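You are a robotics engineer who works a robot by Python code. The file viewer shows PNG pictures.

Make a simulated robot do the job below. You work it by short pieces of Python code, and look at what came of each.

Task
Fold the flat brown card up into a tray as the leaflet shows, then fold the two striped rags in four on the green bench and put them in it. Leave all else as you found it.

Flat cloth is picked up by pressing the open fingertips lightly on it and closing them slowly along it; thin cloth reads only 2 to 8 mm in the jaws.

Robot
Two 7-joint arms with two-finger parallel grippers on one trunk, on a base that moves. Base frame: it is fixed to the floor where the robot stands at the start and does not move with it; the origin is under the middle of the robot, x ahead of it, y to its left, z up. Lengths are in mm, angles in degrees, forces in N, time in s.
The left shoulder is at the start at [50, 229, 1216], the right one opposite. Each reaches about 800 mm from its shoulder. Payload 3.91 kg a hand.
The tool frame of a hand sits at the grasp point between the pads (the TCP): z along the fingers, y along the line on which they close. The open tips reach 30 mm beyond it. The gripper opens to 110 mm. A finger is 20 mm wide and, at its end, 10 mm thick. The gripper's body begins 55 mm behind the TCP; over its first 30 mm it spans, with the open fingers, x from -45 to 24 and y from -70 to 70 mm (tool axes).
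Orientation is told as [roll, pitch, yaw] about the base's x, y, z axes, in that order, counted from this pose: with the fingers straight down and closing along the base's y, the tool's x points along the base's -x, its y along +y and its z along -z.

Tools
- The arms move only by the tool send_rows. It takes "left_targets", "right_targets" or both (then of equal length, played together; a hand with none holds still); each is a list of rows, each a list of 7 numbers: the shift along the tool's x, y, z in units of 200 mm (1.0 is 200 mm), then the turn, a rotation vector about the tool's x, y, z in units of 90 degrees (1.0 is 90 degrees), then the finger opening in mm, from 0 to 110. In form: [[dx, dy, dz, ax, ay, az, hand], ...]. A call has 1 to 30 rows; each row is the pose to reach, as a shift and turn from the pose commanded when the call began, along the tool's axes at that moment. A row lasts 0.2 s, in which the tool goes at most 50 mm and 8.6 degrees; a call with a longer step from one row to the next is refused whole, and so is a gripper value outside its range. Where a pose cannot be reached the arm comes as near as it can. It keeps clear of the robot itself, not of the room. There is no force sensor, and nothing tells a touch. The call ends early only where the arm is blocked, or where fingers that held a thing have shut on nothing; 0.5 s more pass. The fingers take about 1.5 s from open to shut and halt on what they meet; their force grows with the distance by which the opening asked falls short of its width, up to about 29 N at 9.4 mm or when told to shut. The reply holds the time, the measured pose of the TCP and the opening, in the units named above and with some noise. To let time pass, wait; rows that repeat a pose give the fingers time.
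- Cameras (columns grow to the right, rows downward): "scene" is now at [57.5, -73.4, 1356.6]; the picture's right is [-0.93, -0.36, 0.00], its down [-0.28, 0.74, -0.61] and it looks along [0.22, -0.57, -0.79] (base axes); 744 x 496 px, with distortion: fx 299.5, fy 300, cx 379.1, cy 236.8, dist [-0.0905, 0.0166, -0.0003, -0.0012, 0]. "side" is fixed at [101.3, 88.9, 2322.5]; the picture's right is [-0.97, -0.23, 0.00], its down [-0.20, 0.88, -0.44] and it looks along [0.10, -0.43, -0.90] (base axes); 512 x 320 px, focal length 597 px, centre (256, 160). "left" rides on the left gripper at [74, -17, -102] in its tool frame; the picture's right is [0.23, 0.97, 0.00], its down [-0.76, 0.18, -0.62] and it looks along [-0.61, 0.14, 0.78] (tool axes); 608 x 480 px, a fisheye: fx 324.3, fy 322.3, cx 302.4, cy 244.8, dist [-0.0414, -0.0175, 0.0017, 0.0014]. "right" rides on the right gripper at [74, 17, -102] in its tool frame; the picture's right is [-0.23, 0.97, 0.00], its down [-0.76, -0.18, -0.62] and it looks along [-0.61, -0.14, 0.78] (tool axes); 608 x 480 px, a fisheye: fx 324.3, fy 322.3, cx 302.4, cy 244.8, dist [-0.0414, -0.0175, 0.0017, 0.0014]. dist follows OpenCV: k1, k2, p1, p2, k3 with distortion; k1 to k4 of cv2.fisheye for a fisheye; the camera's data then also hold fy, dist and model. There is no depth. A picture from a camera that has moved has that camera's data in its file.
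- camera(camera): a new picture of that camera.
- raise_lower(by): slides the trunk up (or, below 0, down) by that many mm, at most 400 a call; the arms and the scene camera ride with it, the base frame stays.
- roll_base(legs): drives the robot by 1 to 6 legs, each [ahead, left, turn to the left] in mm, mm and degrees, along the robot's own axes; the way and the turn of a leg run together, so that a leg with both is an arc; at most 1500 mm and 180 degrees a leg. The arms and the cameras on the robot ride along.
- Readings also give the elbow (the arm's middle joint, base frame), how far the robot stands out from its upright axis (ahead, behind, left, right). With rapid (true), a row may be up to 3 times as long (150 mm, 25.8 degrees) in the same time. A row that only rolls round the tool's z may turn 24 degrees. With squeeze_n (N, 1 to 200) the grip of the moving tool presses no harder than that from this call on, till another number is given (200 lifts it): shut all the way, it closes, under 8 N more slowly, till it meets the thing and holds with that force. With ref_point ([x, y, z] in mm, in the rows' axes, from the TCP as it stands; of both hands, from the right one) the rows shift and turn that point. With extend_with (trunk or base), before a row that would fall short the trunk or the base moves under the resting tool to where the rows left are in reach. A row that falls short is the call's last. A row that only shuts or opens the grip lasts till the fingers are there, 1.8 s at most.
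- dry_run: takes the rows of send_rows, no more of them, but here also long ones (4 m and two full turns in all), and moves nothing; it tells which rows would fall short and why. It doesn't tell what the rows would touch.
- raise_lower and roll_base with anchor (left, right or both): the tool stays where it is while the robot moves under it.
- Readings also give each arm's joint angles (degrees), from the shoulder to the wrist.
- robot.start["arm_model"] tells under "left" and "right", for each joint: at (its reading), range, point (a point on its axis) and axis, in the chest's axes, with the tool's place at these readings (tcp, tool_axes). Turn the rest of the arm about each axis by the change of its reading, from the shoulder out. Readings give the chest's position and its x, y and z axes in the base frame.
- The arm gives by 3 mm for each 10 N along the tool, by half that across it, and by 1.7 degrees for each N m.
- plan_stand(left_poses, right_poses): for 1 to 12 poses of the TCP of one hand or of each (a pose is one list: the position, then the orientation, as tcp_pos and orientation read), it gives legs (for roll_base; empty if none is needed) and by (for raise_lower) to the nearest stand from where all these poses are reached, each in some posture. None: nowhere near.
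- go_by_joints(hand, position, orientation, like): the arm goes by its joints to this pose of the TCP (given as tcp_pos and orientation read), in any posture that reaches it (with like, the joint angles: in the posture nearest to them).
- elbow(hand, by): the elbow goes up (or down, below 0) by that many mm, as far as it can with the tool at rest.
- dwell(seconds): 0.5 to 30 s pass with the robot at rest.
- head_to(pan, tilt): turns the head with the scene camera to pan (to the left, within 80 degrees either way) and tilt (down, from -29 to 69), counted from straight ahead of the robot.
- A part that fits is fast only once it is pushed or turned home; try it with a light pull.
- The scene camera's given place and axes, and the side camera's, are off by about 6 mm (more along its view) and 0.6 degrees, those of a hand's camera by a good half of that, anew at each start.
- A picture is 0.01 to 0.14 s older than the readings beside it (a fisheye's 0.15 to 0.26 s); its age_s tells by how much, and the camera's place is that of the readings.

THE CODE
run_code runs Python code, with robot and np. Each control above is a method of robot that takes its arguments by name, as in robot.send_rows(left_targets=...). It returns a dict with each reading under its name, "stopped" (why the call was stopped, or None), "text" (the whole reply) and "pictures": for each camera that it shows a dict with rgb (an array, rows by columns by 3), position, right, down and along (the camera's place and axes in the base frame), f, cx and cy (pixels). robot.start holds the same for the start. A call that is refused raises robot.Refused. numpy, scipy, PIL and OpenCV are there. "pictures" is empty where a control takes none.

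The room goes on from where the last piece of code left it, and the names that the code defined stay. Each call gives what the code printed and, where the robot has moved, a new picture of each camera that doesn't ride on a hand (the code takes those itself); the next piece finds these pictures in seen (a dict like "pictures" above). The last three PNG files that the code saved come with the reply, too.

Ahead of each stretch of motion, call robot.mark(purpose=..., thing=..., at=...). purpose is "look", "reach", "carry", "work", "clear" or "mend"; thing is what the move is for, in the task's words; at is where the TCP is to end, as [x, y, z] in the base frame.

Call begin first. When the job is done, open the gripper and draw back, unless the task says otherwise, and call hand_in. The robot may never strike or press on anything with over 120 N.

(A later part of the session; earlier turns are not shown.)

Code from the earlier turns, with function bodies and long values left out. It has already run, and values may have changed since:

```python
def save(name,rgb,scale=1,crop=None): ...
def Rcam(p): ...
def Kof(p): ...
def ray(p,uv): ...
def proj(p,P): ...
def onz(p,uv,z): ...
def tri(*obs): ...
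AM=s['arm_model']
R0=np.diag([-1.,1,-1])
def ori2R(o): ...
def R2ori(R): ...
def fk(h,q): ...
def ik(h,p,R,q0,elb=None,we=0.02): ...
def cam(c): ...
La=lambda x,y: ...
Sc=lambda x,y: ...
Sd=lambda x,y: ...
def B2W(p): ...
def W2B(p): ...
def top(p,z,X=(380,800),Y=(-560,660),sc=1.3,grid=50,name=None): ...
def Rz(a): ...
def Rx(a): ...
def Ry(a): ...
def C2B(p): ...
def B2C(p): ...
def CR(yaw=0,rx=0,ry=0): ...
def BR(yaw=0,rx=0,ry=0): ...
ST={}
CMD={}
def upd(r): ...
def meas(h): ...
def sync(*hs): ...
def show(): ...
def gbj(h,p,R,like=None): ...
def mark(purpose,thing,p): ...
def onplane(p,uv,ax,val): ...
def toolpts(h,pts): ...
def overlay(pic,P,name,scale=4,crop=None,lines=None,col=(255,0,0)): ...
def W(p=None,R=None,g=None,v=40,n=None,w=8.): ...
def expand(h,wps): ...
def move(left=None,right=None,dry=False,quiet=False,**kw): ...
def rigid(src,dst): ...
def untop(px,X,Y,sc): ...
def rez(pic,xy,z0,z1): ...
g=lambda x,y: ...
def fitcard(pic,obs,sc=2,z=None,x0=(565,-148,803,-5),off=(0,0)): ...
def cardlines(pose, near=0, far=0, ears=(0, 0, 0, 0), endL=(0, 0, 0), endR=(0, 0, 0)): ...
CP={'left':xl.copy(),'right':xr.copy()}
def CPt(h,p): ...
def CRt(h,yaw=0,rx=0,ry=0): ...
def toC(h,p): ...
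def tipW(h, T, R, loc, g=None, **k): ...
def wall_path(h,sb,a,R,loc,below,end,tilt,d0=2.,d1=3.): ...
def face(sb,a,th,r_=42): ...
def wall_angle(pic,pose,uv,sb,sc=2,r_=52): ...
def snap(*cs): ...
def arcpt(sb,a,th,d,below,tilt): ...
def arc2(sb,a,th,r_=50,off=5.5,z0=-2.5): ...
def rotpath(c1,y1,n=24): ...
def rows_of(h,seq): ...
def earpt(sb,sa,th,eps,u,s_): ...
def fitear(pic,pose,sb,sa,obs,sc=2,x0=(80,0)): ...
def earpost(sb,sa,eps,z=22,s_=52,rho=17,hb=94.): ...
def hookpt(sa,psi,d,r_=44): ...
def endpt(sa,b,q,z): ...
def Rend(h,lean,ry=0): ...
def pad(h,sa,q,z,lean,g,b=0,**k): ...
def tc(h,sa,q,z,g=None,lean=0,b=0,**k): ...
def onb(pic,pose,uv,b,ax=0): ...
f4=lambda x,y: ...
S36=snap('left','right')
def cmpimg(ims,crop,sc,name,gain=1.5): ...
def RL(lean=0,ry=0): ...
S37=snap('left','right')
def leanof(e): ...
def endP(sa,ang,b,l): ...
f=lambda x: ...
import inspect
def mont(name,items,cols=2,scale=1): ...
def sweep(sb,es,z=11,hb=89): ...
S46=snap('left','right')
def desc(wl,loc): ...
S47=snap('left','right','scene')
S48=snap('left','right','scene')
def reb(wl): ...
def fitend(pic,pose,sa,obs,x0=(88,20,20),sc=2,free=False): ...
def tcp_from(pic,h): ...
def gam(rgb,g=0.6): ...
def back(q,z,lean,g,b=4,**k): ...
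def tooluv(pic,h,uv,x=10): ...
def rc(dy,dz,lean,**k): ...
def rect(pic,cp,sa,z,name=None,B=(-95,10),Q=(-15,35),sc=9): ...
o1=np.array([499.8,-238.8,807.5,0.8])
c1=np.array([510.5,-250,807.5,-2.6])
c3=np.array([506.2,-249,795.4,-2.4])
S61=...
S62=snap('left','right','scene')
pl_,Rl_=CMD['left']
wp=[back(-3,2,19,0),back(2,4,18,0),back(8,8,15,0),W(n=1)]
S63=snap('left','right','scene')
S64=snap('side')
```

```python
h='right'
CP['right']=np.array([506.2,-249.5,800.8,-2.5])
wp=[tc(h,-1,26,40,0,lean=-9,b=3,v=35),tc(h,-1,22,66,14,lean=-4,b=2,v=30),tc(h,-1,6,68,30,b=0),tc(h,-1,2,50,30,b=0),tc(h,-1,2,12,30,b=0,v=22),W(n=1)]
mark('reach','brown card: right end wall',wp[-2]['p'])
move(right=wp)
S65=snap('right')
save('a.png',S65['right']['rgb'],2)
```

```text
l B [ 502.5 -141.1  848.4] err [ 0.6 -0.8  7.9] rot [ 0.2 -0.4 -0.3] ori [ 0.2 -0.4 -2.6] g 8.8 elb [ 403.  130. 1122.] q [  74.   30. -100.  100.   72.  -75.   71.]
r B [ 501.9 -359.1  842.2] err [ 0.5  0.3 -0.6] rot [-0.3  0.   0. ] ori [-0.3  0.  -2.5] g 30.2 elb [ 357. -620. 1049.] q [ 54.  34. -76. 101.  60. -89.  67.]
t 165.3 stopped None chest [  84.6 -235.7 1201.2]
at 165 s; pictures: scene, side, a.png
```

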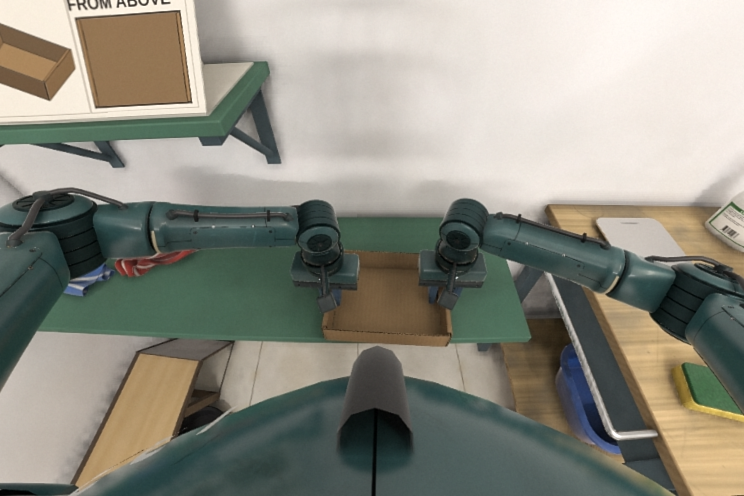

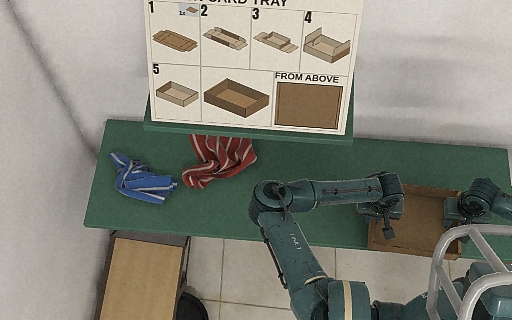

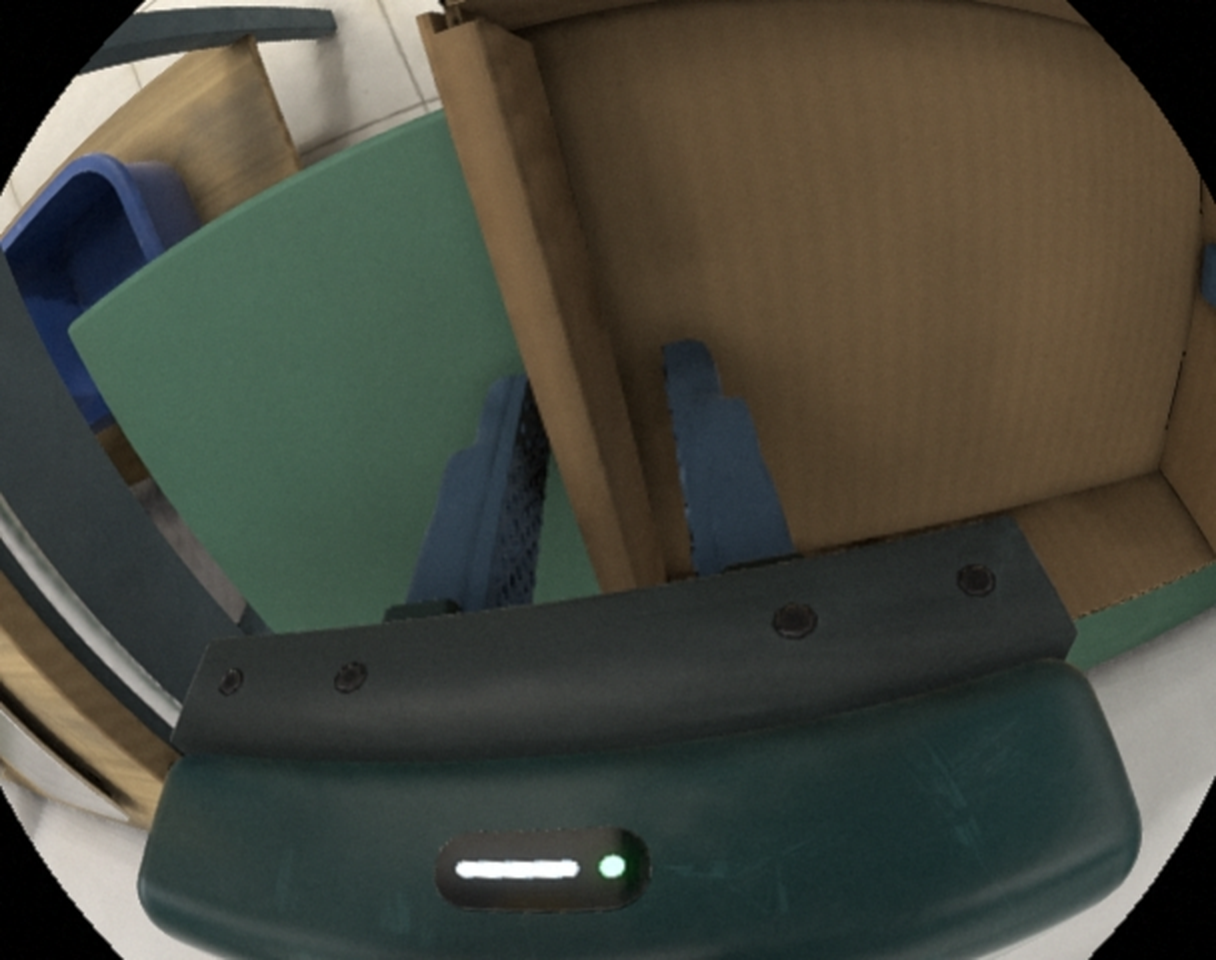

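```python
h='right'
wp=[tc(h,-1,0.5,12,15,b=0),tc(h,-1,0,12,0,b=0),W(n=2),tc(h,-1,0,0.5,0,b=0,v=4),W(n=1)]
mark('work','brown card: press the right inner wall down into its slots',wp[-2]['p'])
move(right=wp)
S66=snap('left','right')
save('a.png',S66['right']['rgb'],2)
save('b.png',np.hstack([rect(S['left'],c,-1,0,B=(-10,100),Q=(-20,20),sc=8) for S,c in((S36,o1),(S63,c1),(S66,c1))]+[rect(S66['right'],c3,1,0,B=(-10,100),Q=(-20,20),sc=8)]))
```

```text
l B [ 502.6 -141.1  848.4] err [ 0.7 -0.8  7.9] rot [ 0.1 -0.4 -0.3] ori [ 0.1 -0.4 -2.6] g 8.8 elb [ 404.  129. 1122.] q [  74.   30. -100.  100.   72.  -75.   71.]
r B [ 501.5 -361.2  842.9] err [ 0.2  0.2 11.6] rot [-0.6 -0.1 -0.1] ori [-0.6 -0.1 -2.6] g 8.6 elb [ 357. -621. 1049.] q [ 54.  34. -76. 101.  60. -89.  67.]
t 167.2 stopped None chest [  82.8 -235.7 1201.8]
at 167 s; pictures: scene, side, a.png, b.png
```

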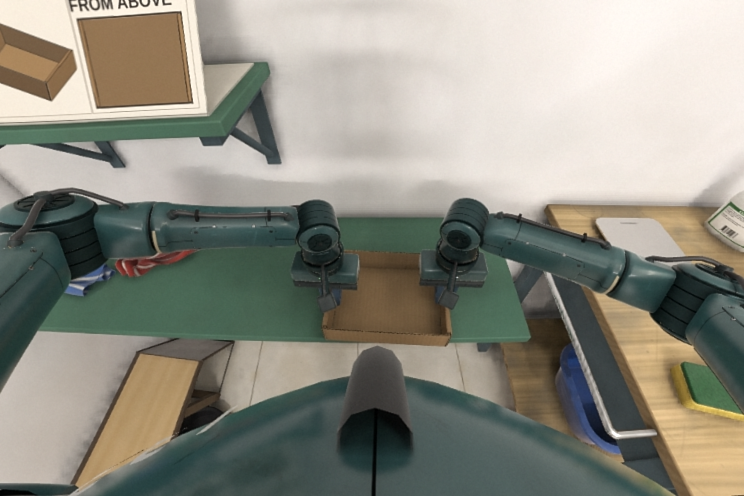

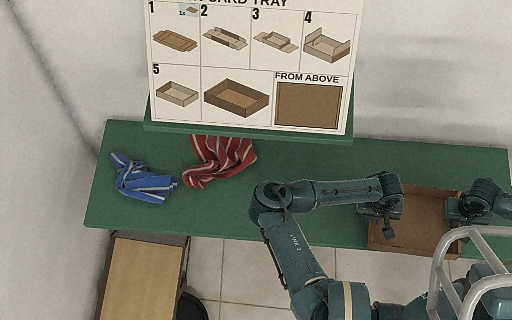

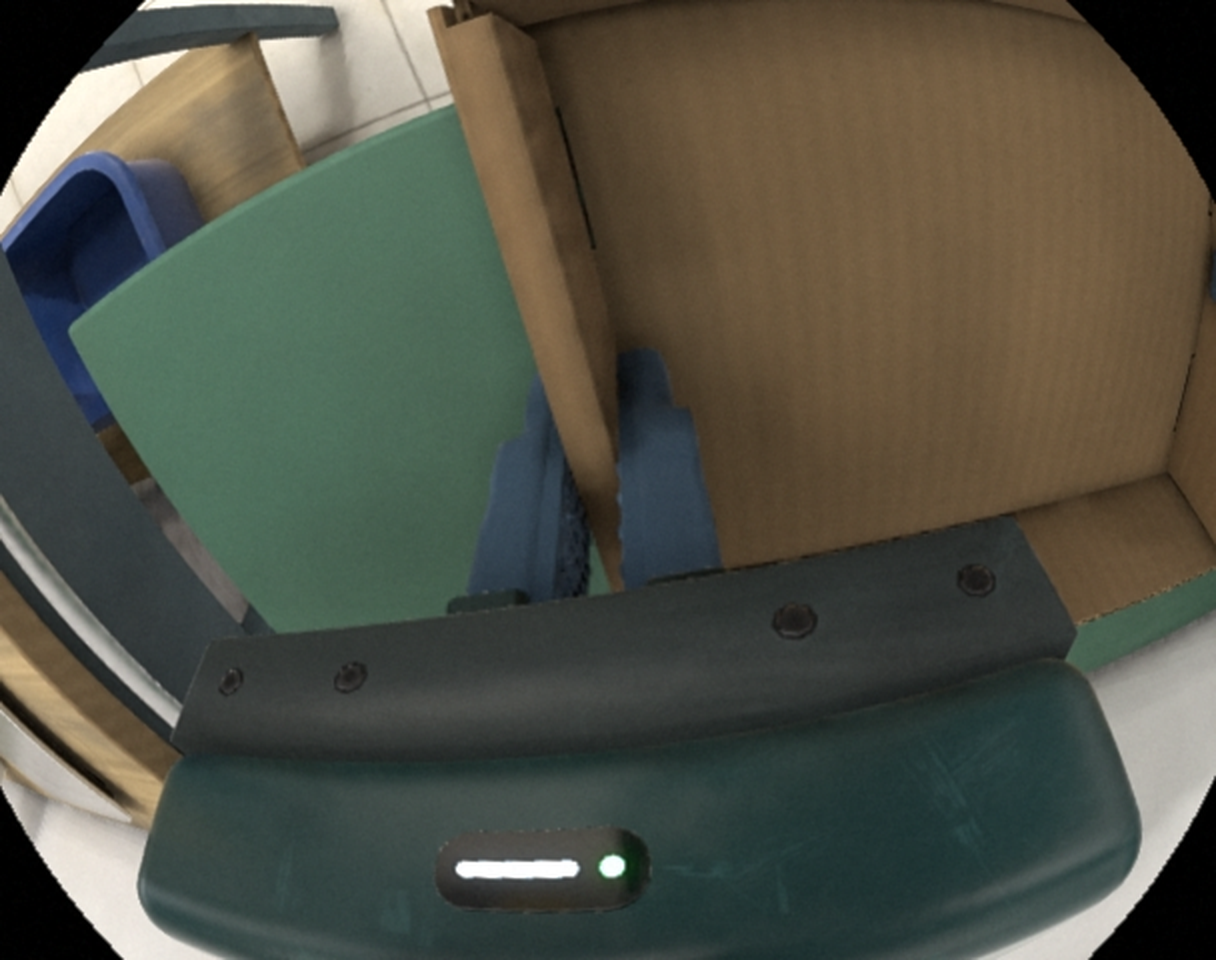

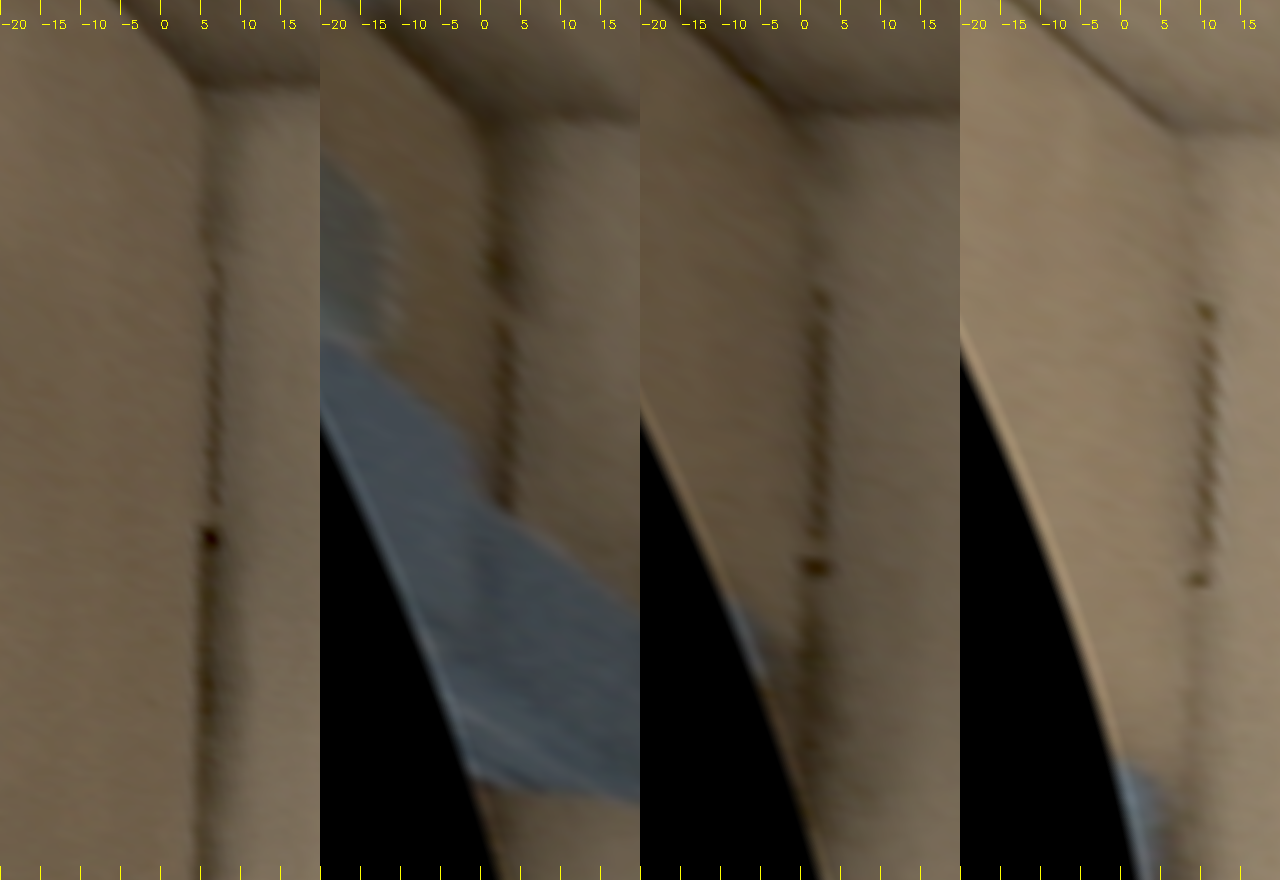

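```python
pl0,Rl0=meas('left'); pr0,Rr0=meas('right')
Rl0=CMD['left'][1]; Rr0=CMD['right'][1]
cen=np.array([508,-251,0.]); D=np.array([42,-140,0.])
def tr(p,R,f,dz):
    Q=Rz(2.5*f); return W(cen+D*f+Q@(p-cen)+[0,0,dz],Q@R)
FS=[(0,1),(0.04,7),(0.2,10),(0.4,10),(0.6,10),(0.8,10),(0.95,7),(1,2),(1,-5)]
L=[tr(pl0,Rl0,f,dz) for f,dz in FS]+[W(n=1)]; Rr=[tr(pr0,Rr0,f,dz) for f,dz in FS]+[W(n=1)]
r=move(left=L,right=Rr,dry=True)
if 'every row' in r['text']:
    mark('carry','tray',Rr[-2]['p'])
    move(left=L,right=Rr)
    S67=snap('left','right')
    save('a.png',np.hstack([S67['left']['rgb'],S67['right']['rgb']]),1.5)
```

```text
10 rows; every row is in reach
l B [ 541.6 -281.2  848.3] err [1.8 0.2 4.9] rot [-0.1 -0.1 -0.2] ori [-0.1 -0.1  0. ] g 8.8 elb [ 433.  -11. 1109.] q [ 73.   3. -98.  72.  76. -77.  72.]
r B [ 550.2 -501.4  842.6] err [ 1.9 -0.   4.7] rot [-0.1 -0.1 -0.1] ori [-0.1 -0.1 -0.1] g 8.6 elb [ 318. -685. 1080.] q [ 55.  49. -72.  93.  67. -82.  42.]
t 169.3 stopped None chest [  84.9 -235.1 1201.7]
at 169 s; pictures: scene, side, a.png
```

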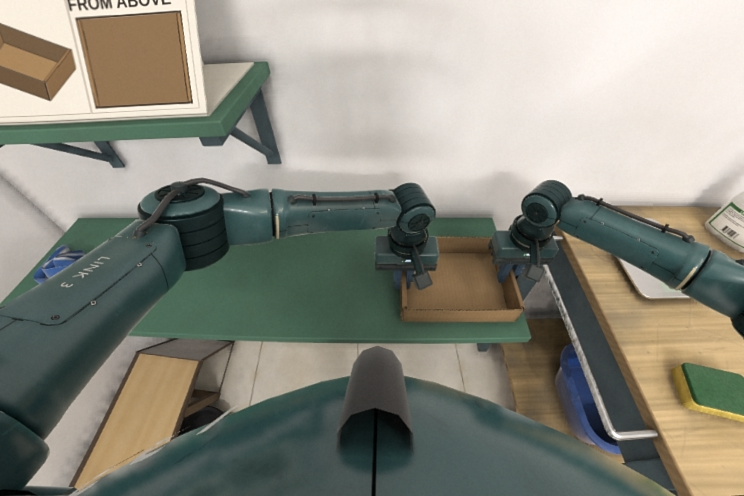

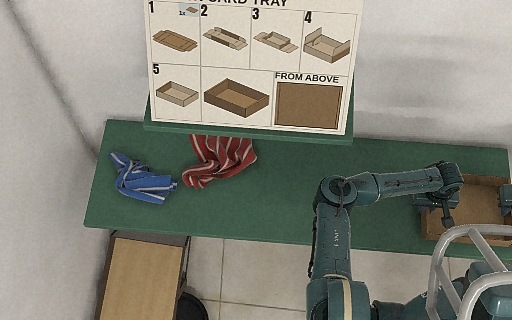

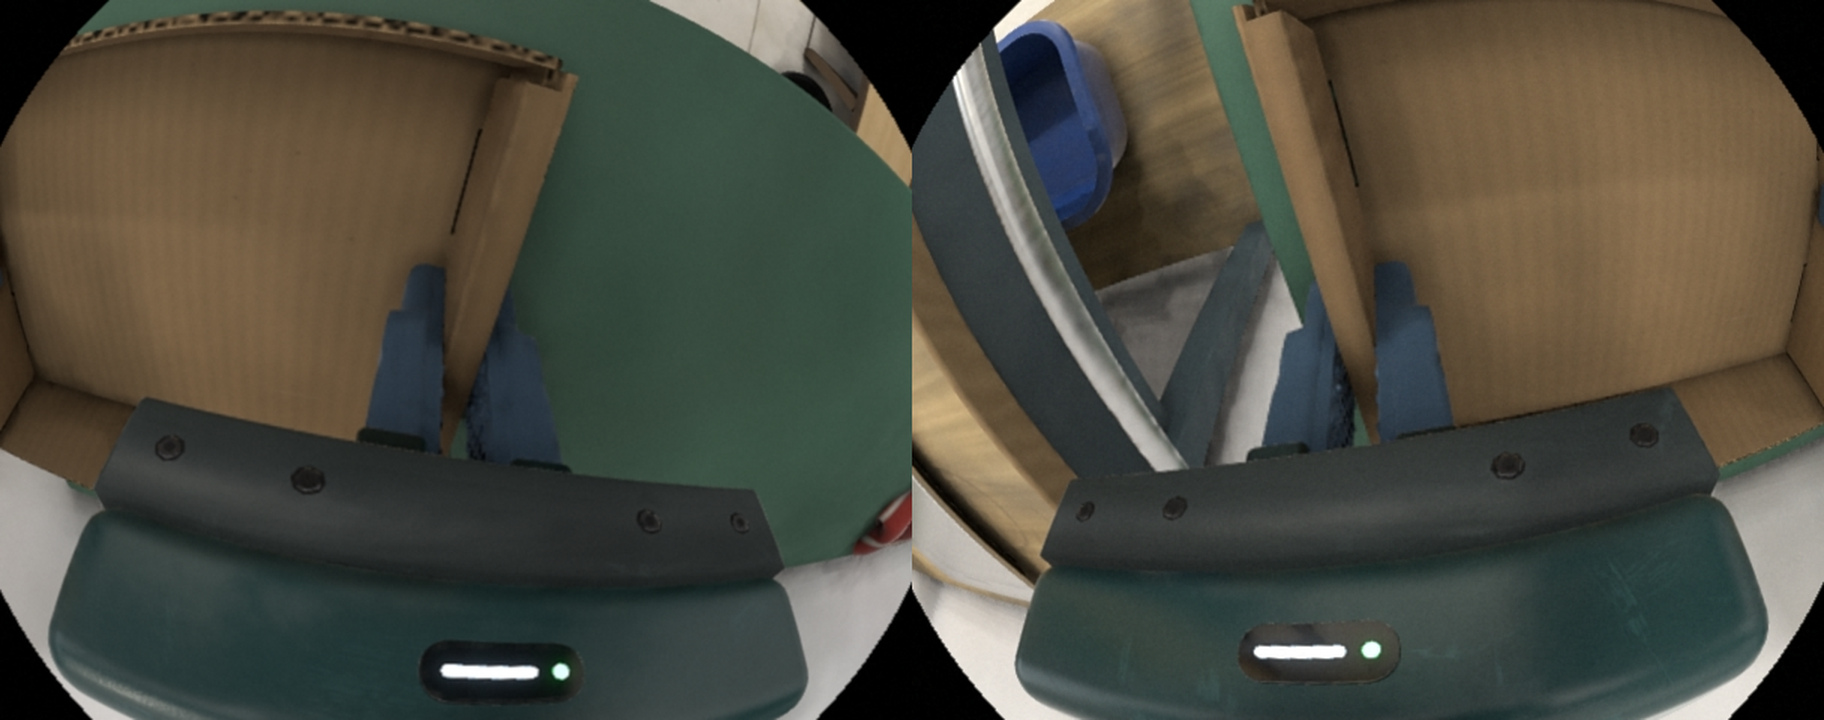

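```python
pl1,Rl1=meas('left'); pr1,Rr1=meas('right'); Rl1=CMD['left'][1]; Rr1=CMD['right'][1]
mark('work','tray: press the tops of the end walls down',pr1+[0,18,33])
move(left=[W(pl1+[-1,-1,-4],g=26),W(pl1+[-1,-2,0]),W(n=1)],right=[W(pr1+[-1,1,-4],g=26),W(pr1+[-1,2,0]),W(n=1)])
S68=snap('left','right')
save('a.png',np.hstack([S68['left']['rgb'],S68['right']['rgb']]),1.5)
```

```text
l B [ 542.3 -282.9  847.6] err [ 1.7  0.3 -0.7] rot [-0.1 -0.1 -0.2] ori [-0.1 -0.1  0. ] g 26.0 elb [ 432.  -12. 1108.] q [ 73.   3. -97.  72.  76. -77.  72.]
r B [ 549.7 -499.   842.2] err [ 0.5  0.4 -0.4] rot [-0.1 -0.1 -0.1] ori [-0.1 -0.1 -0.1] g 25.7 elb [ 319. -685. 1080.] q [ 55.  49. -72.  93.  67. -82.  43.]
t 170.9 stopped None chest [  86.4 -235.7 1201.2]
at 171 s; pictures: scene, side, a.png
```

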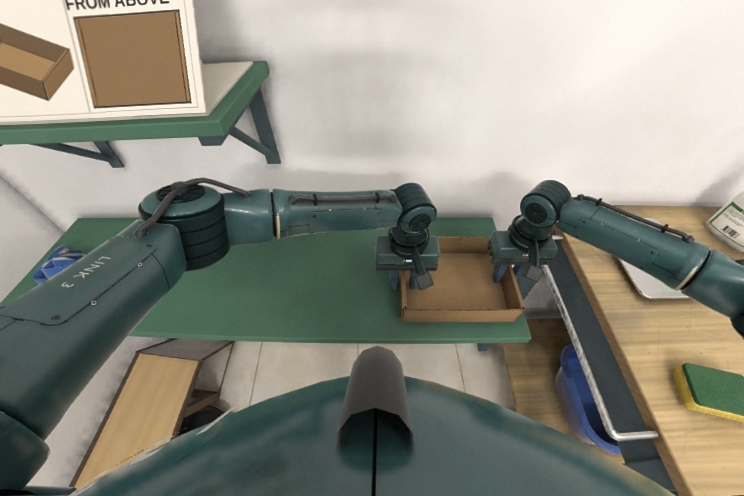

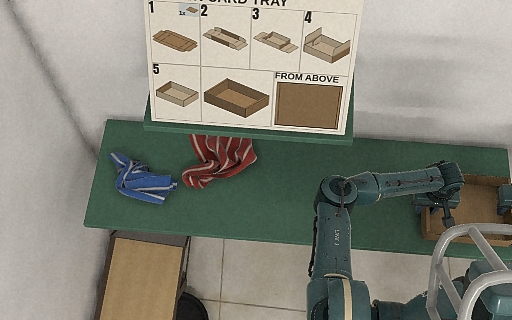

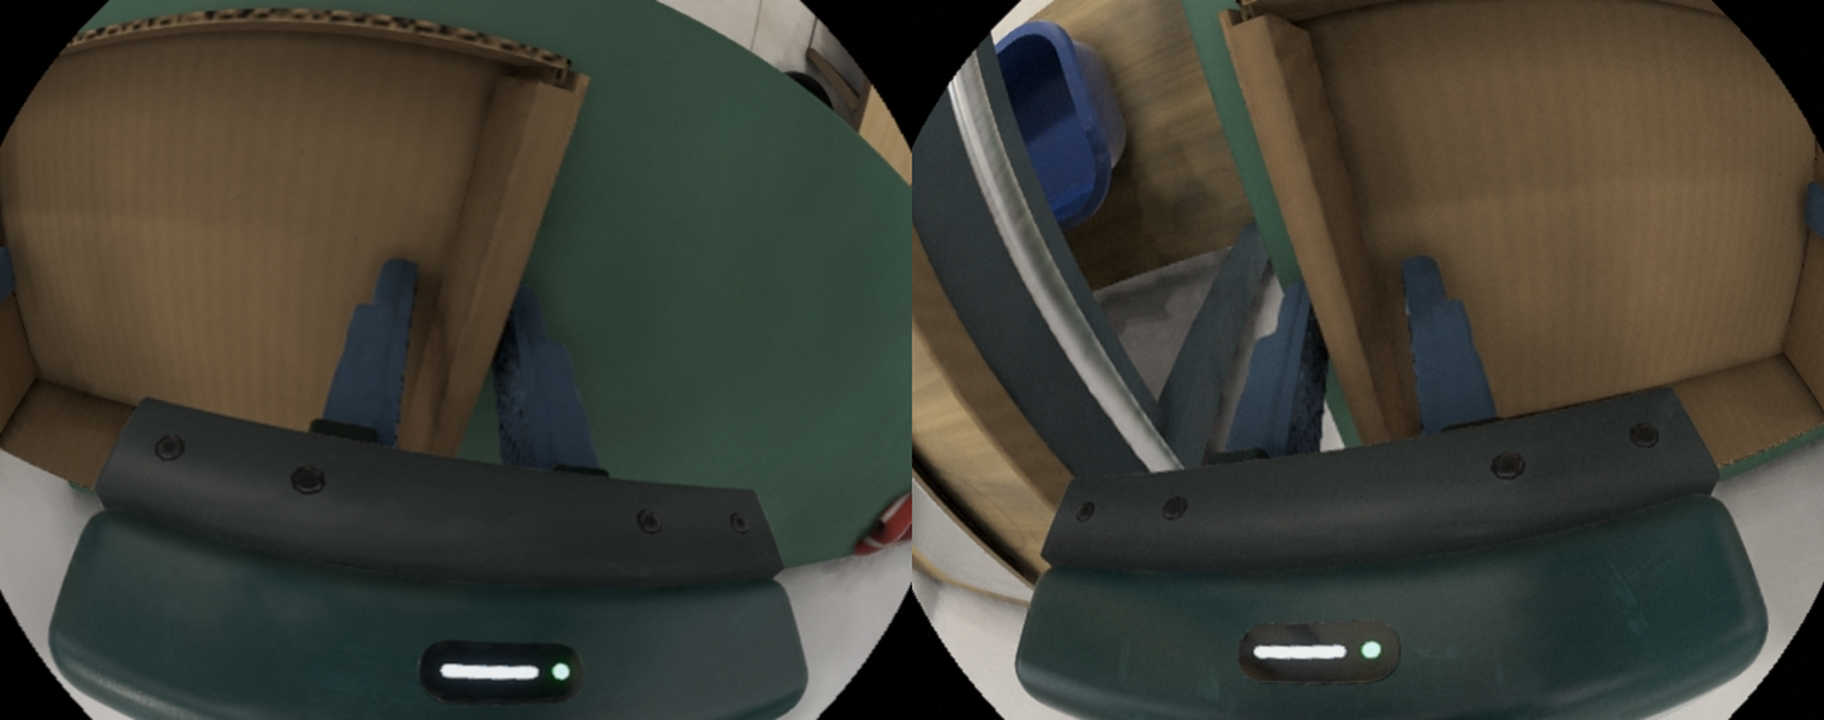

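```python
L=[W(pl1+[-1,0,36]),W(pl1+[-1,3,51]),W(pl1+[-1,15,50]),W(pl1+[-1,15,32],v=9),W(n=1)]
Rr=[W(pr1+[-1,0,36]),W(pr1+[-1,3,51]),W(pr1+[-1,18,50]),W(pr1+[-1,18,31.5],v=9.5),W(n=1)]
move(left=L,right=Rr)
S69=snap('left','right')
save('a.png',np.hstack([S69['left']['rgb'],S69['right']['rgb']]),1.5)
```

```text
l B [ 541.7 -266.1  890.5] err [ 1.1  0.1 10.2] rot [-0.9 -0.5 -0.3] ori [-0.9 -0.5 -0.1] g 25.5 elb [ 438.   13. 1130.] q [ 77.   7. -95.  79.  79. -80.  73.]
r B [ 549.5 -481.7  883.7] err [0.3 1.7 9.6] rot [-0.6 -0.5 -0.2] ori [-0.6 -0.5 -0.2] g 25.7 elb [ 329. -683. 1092.] q [ 59.  48. -71.  97.  69. -88.  46.]
t 172.4 stopped None chest [  83.2 -234.6 1200.4]
at 172 s; pictures: scene, side, a.png
```

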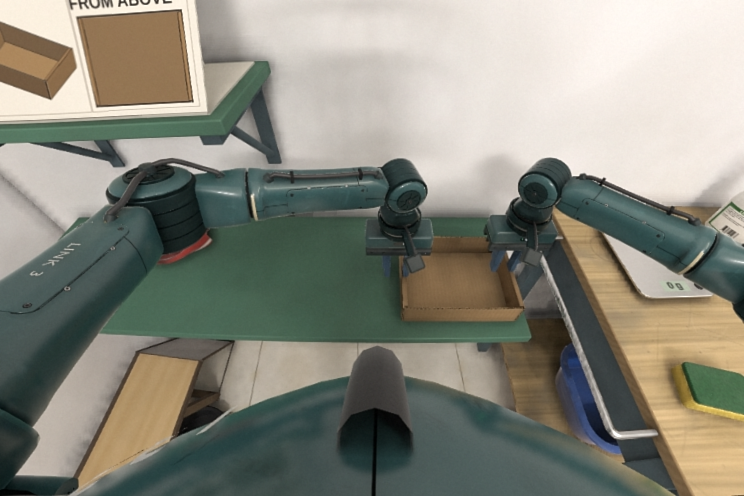

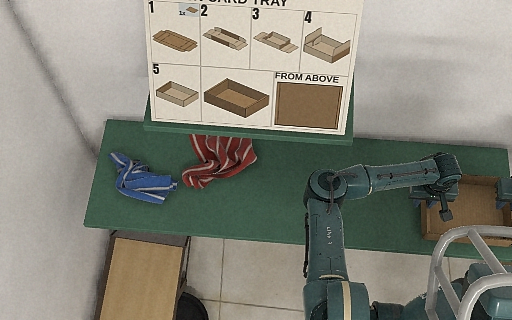

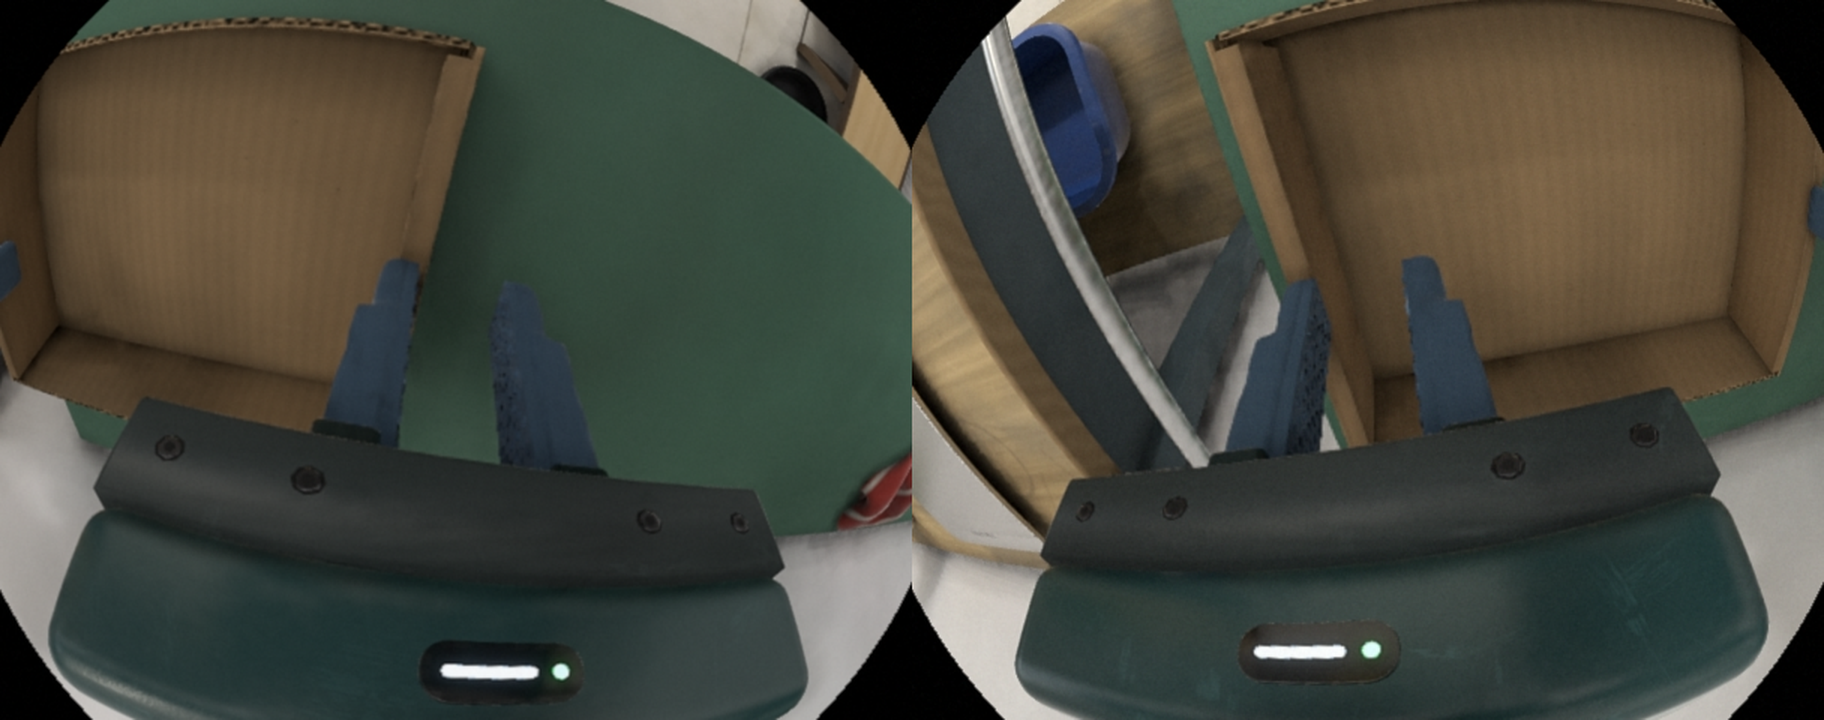

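```python
print({k:v for k,v in ST.items() if k not in('text',)})
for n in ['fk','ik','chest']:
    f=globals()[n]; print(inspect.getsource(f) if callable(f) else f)
for j in AM['right']['joints'] if 'joints' in AM['right'] else AM['right']: print(j if not isinstance(j,str) else (j,AM['right'][j]))
print(robot.start['chest position'])
save('a.png',top(seen['scene'],0,(0,800),(-700,700),1.1,100))
save('b.png',top(S47['left'],0,(0,800),(-700,700),1.1,100)*0+top(S46['left'],0,(0,800),(-700,700),1.1,100))
save('c.png',top(seen['side'],0,(-400,800),(-700,700),1.1,100))
```

```text
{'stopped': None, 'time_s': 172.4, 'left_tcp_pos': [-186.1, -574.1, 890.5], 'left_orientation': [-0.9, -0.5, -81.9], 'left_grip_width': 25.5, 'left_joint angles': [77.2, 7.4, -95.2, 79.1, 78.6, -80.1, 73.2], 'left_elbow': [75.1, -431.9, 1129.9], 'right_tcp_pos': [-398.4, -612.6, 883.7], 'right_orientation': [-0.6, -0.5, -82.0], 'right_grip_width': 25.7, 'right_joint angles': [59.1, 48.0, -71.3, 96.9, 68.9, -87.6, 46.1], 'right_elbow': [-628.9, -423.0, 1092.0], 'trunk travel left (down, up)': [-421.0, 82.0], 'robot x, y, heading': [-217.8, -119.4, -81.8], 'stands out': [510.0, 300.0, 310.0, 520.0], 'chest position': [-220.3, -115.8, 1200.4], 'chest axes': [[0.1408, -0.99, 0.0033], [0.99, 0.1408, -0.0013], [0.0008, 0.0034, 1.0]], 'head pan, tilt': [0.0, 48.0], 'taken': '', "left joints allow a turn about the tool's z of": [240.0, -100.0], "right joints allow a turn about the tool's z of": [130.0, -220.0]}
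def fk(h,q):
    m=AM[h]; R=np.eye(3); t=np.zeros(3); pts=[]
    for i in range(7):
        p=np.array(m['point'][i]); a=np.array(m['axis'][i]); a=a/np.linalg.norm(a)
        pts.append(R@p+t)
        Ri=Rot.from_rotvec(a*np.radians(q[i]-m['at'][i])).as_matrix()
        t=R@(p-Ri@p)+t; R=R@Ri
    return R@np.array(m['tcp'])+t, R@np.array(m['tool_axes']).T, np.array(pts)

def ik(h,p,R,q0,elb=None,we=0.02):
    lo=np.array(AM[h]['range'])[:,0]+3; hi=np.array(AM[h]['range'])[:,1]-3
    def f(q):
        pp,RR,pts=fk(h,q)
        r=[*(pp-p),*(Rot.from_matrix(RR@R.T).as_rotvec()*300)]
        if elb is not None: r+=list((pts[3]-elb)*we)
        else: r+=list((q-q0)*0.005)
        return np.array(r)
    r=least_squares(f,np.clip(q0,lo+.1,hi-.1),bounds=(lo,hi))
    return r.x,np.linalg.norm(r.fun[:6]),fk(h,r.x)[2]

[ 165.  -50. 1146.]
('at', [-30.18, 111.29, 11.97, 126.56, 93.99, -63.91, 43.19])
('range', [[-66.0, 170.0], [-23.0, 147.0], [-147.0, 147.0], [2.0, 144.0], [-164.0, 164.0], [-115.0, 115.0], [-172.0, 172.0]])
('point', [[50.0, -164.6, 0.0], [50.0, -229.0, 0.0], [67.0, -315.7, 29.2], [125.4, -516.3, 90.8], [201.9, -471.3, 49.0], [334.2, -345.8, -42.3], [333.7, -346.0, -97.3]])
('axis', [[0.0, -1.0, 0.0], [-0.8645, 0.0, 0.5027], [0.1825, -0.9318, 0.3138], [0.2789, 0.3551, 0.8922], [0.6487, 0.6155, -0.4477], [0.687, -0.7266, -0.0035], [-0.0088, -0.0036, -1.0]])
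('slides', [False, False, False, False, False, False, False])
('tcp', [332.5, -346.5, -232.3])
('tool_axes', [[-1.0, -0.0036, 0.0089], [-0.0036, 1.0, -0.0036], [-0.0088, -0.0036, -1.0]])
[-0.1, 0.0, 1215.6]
at 172 s; pictures: a.png, b.png, c.png
```

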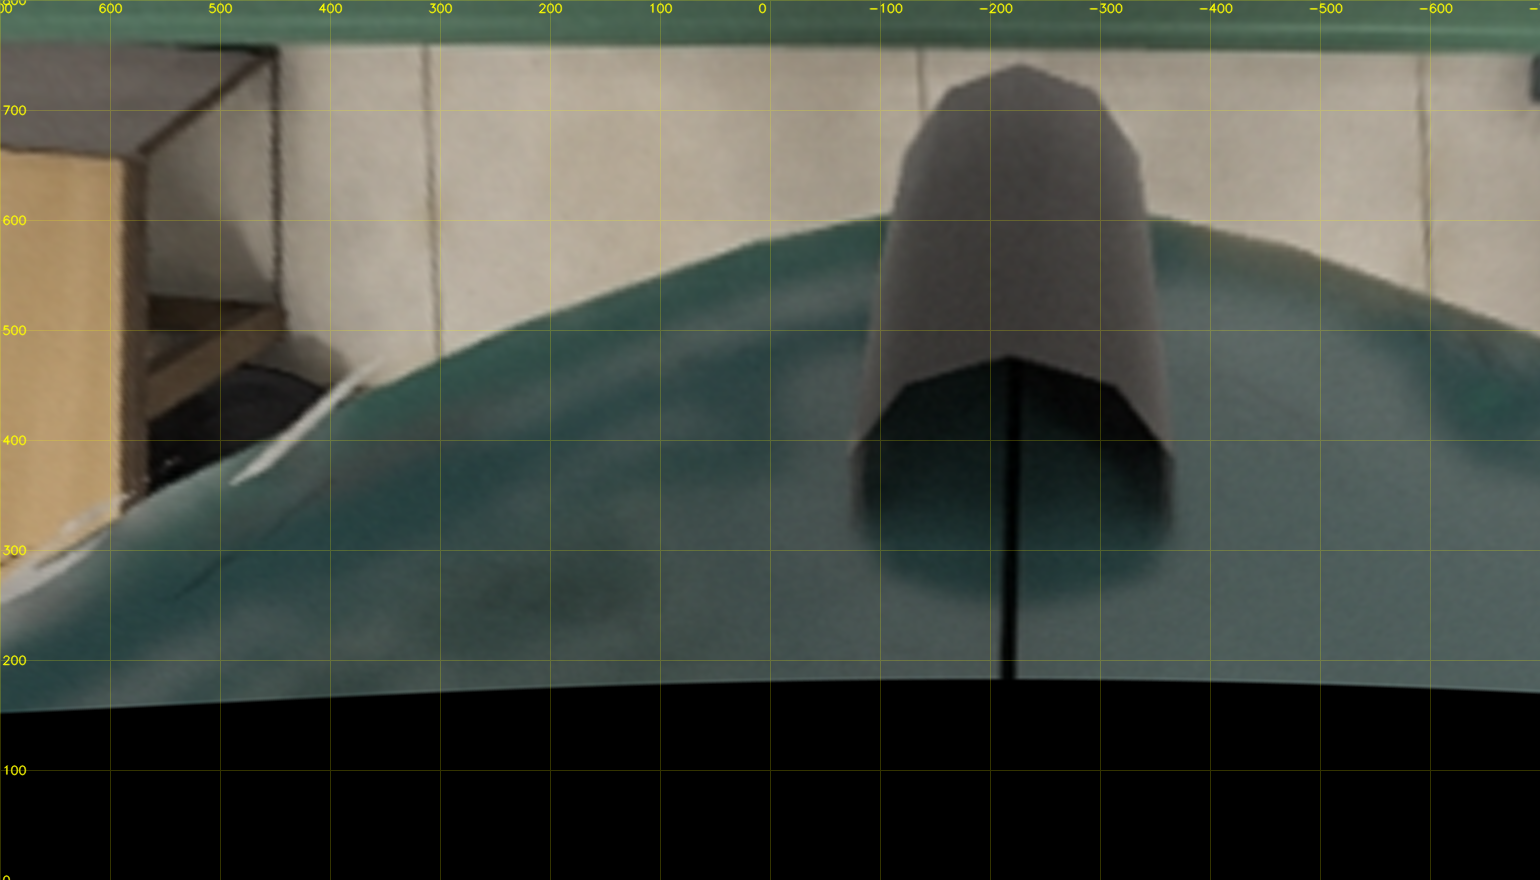

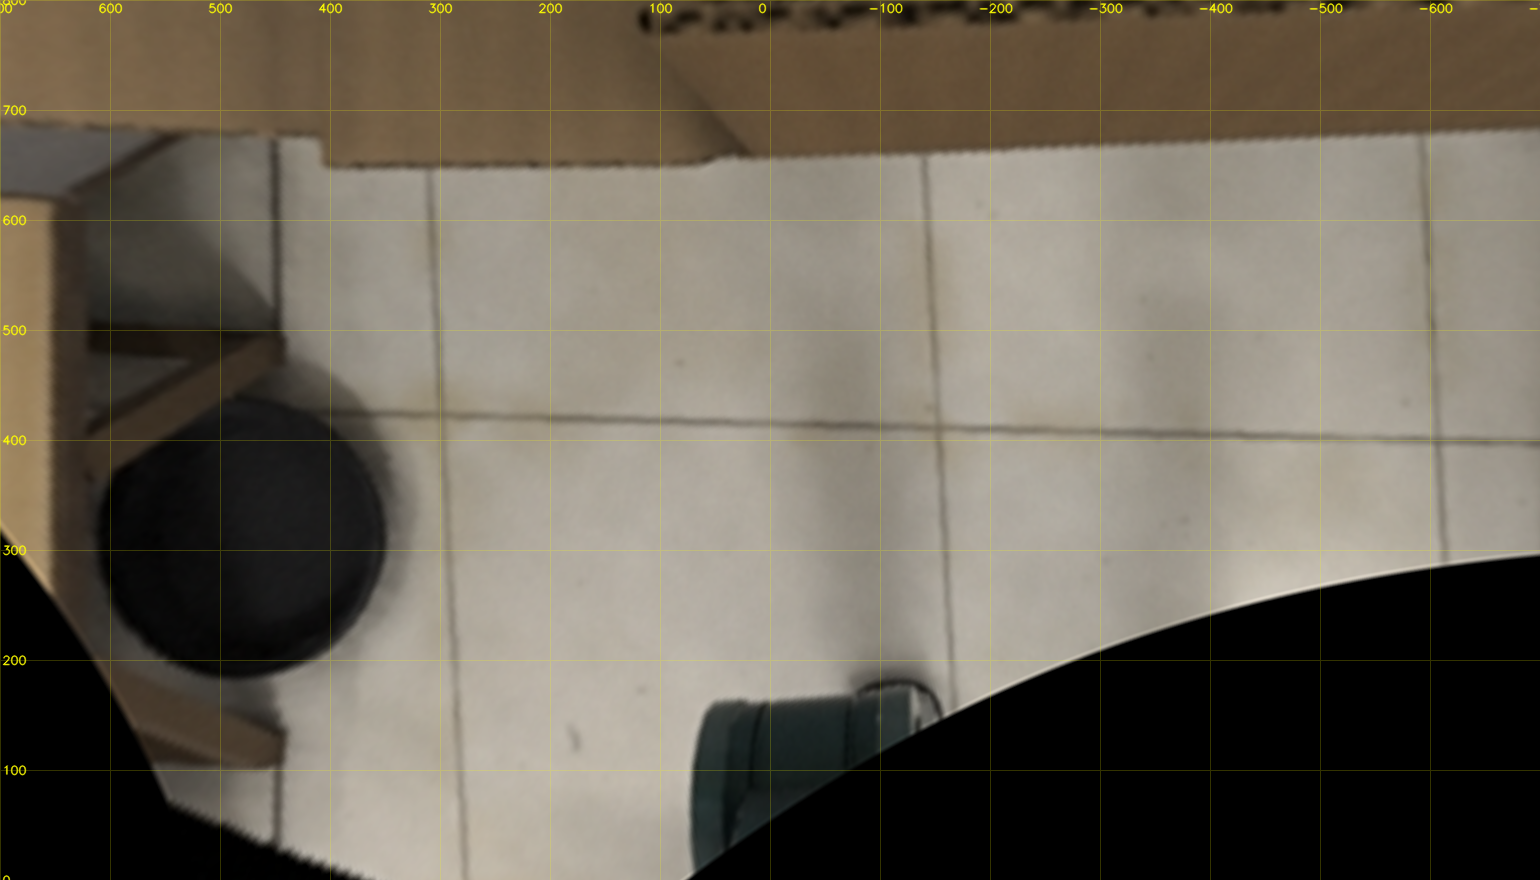

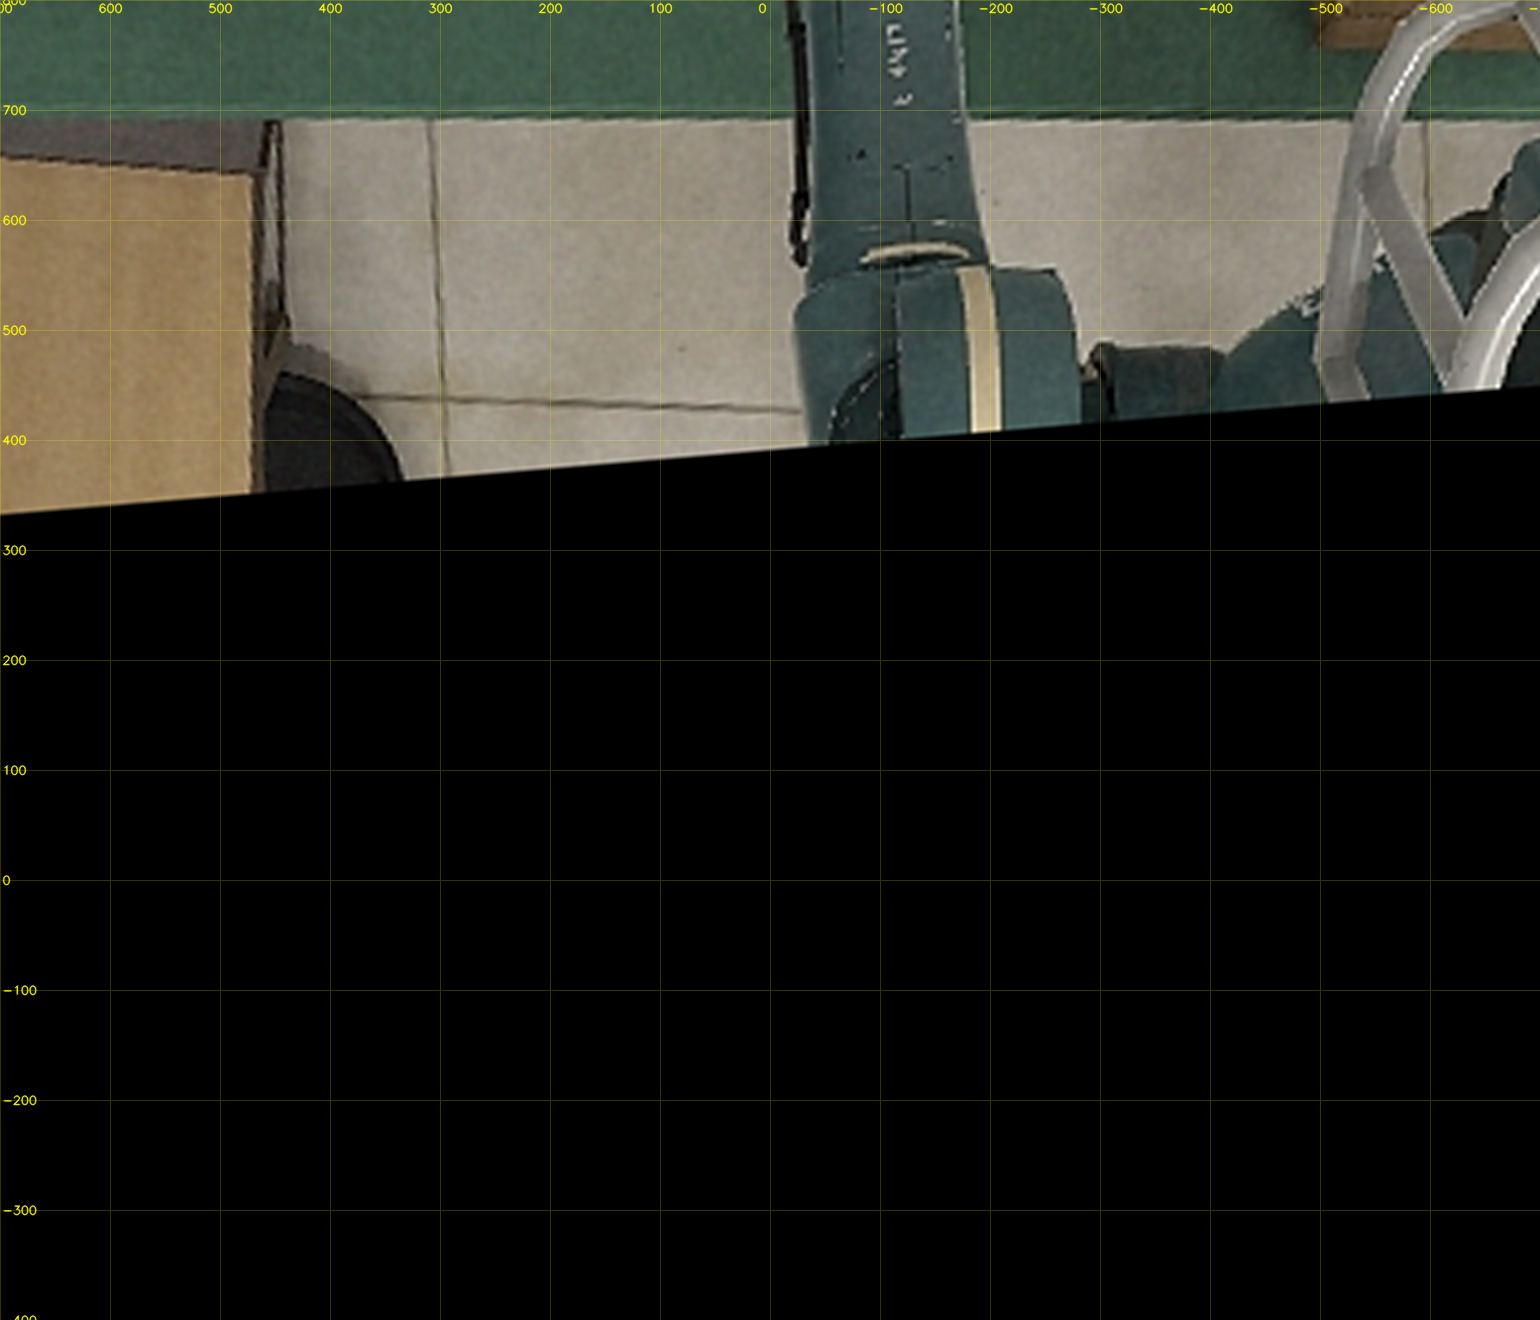

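```python
def RT(yaw=0,tilt=0,lean=0): return Rz(yaw)@Ry(-tilt)@Rx(lean)@R0
pl_,pr_=CMD['left'][0],CMD['right'][0]
L=[W(pl_+[0,3,28],g=36),W([515,-170,915],RT(0,9),v=45),W([505,60,905],RT(0,25),v=48)]
Rr=[W(pr_+[0,3,32],g=36),W([520,-390,925],RT(12,9),v=45),W([490,-200,905],RT(34,25),v=42)]
r=move(left=L,right=Rr,dry=True)
if 'every row' in r['text']:
    mark('clear','tray',Rr[-1]['p'])
    move(left=L,right=Rr)
    print(ST['stands out'], W2B([*ST['robot x, y, heading'][:2],0]))
```

```text
9 rows; every row is in reach
l B [505.9  60.8 904.6] err [ 0.9  0.8 -0.4] rot [-0.   0.1  0.1] ori [  0.  -24.9   0.1] g 36.4 elb [ 248.  282. 1174.] q [  78.   72. -103.  124.   50.  -60.   65.]
r B [ 489.7 -199.6  904.8] err [-0.3  0.4 -0.2] rot [0.  0.1 0. ] ori [  0.1 -24.9  34. ] g 35.6 elb [ 395. -543. 1048.] q [ 59.  18. -82. 110.  42. -82.  54.]
t 174.9 stopped None chest [  86.  -235.7 1201. ]
[440.0, 300.0, 580.0, 360.0] [  87.2 -232.7    0. ]
at 175 s; pictures: scene, side
```

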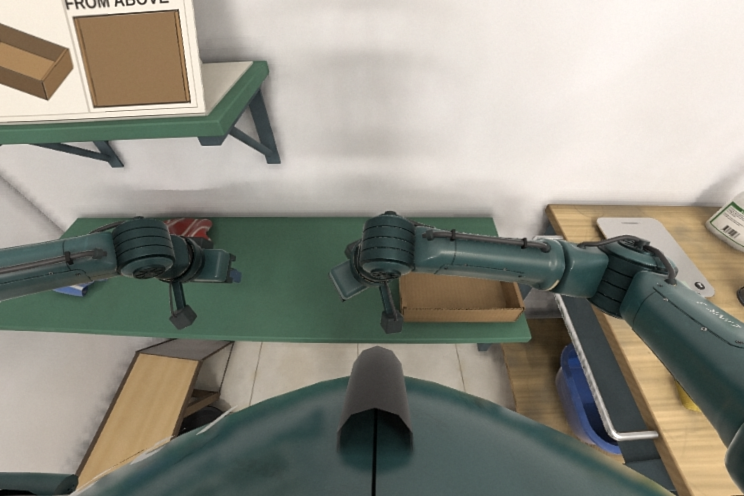

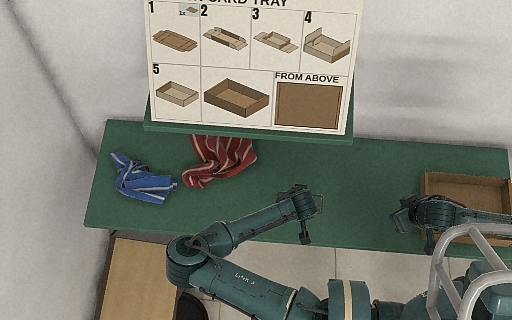

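```python
mark('reach','red striped rag',[550,38,905])
r=upd(robot.roll_base(legs=[[60,236,0]])); print(r['text'][:300]); sync(); show()
print(ST['stands out'], W2B([*ST['robot x, y, heading'][:2],0]),ST['robot x, y, heading'])
S70=snap('left','right','scene')
save('a.png',S70['left']['rgb'],2); save('b.png',S70['right']['rgb'],2); save('c.png',S70['scene']['rgb'],2)
```

```text
time_s: 177.4
left_tcp_pos: [378.1, -517.4, 904.6]
left_orientation: [0.0, -24.8, -81.3]
left_grip_width: 36.4
left_joint angles: [78.5, 72.1, -103.1, 123.9, 49.5, -59.7, 64.9]
left_elbow: [558.9, -229.0, 1174.0]
right_tcp_pos: [118.2, -540.6, 904.8]
right_orientation: [0.1, -24.9, -47.5]
right_grip
l B [566.  300.4 904.6] err [0. 0. 0.] rot [0. 0. 0.] ori [ -0.  -24.8   0.5] g 36.4 elb [ 306.  521. 1174.] q [  78.   72. -103.  124.   50.  -60.   65.]
r B [551.9  39.9 904.8] err [0. 0. 0.] rot [0. 0. 0.] ori [  0.1 -24.9  34.3] g 35.6 elb [ 458. -304. 1049.] q [ 59.  18. -82. 110.  42. -82.  54.]
t 177.4 stopped None chest [ 147.8    1.6 1201.1]
[440.0, 300.0, 580.0, 360.0] [148.7   3.1   0. ] [24.3, -146.7, -81.3]
at 177 s; pictures: scene, side, a.png, b.png, c.png
```

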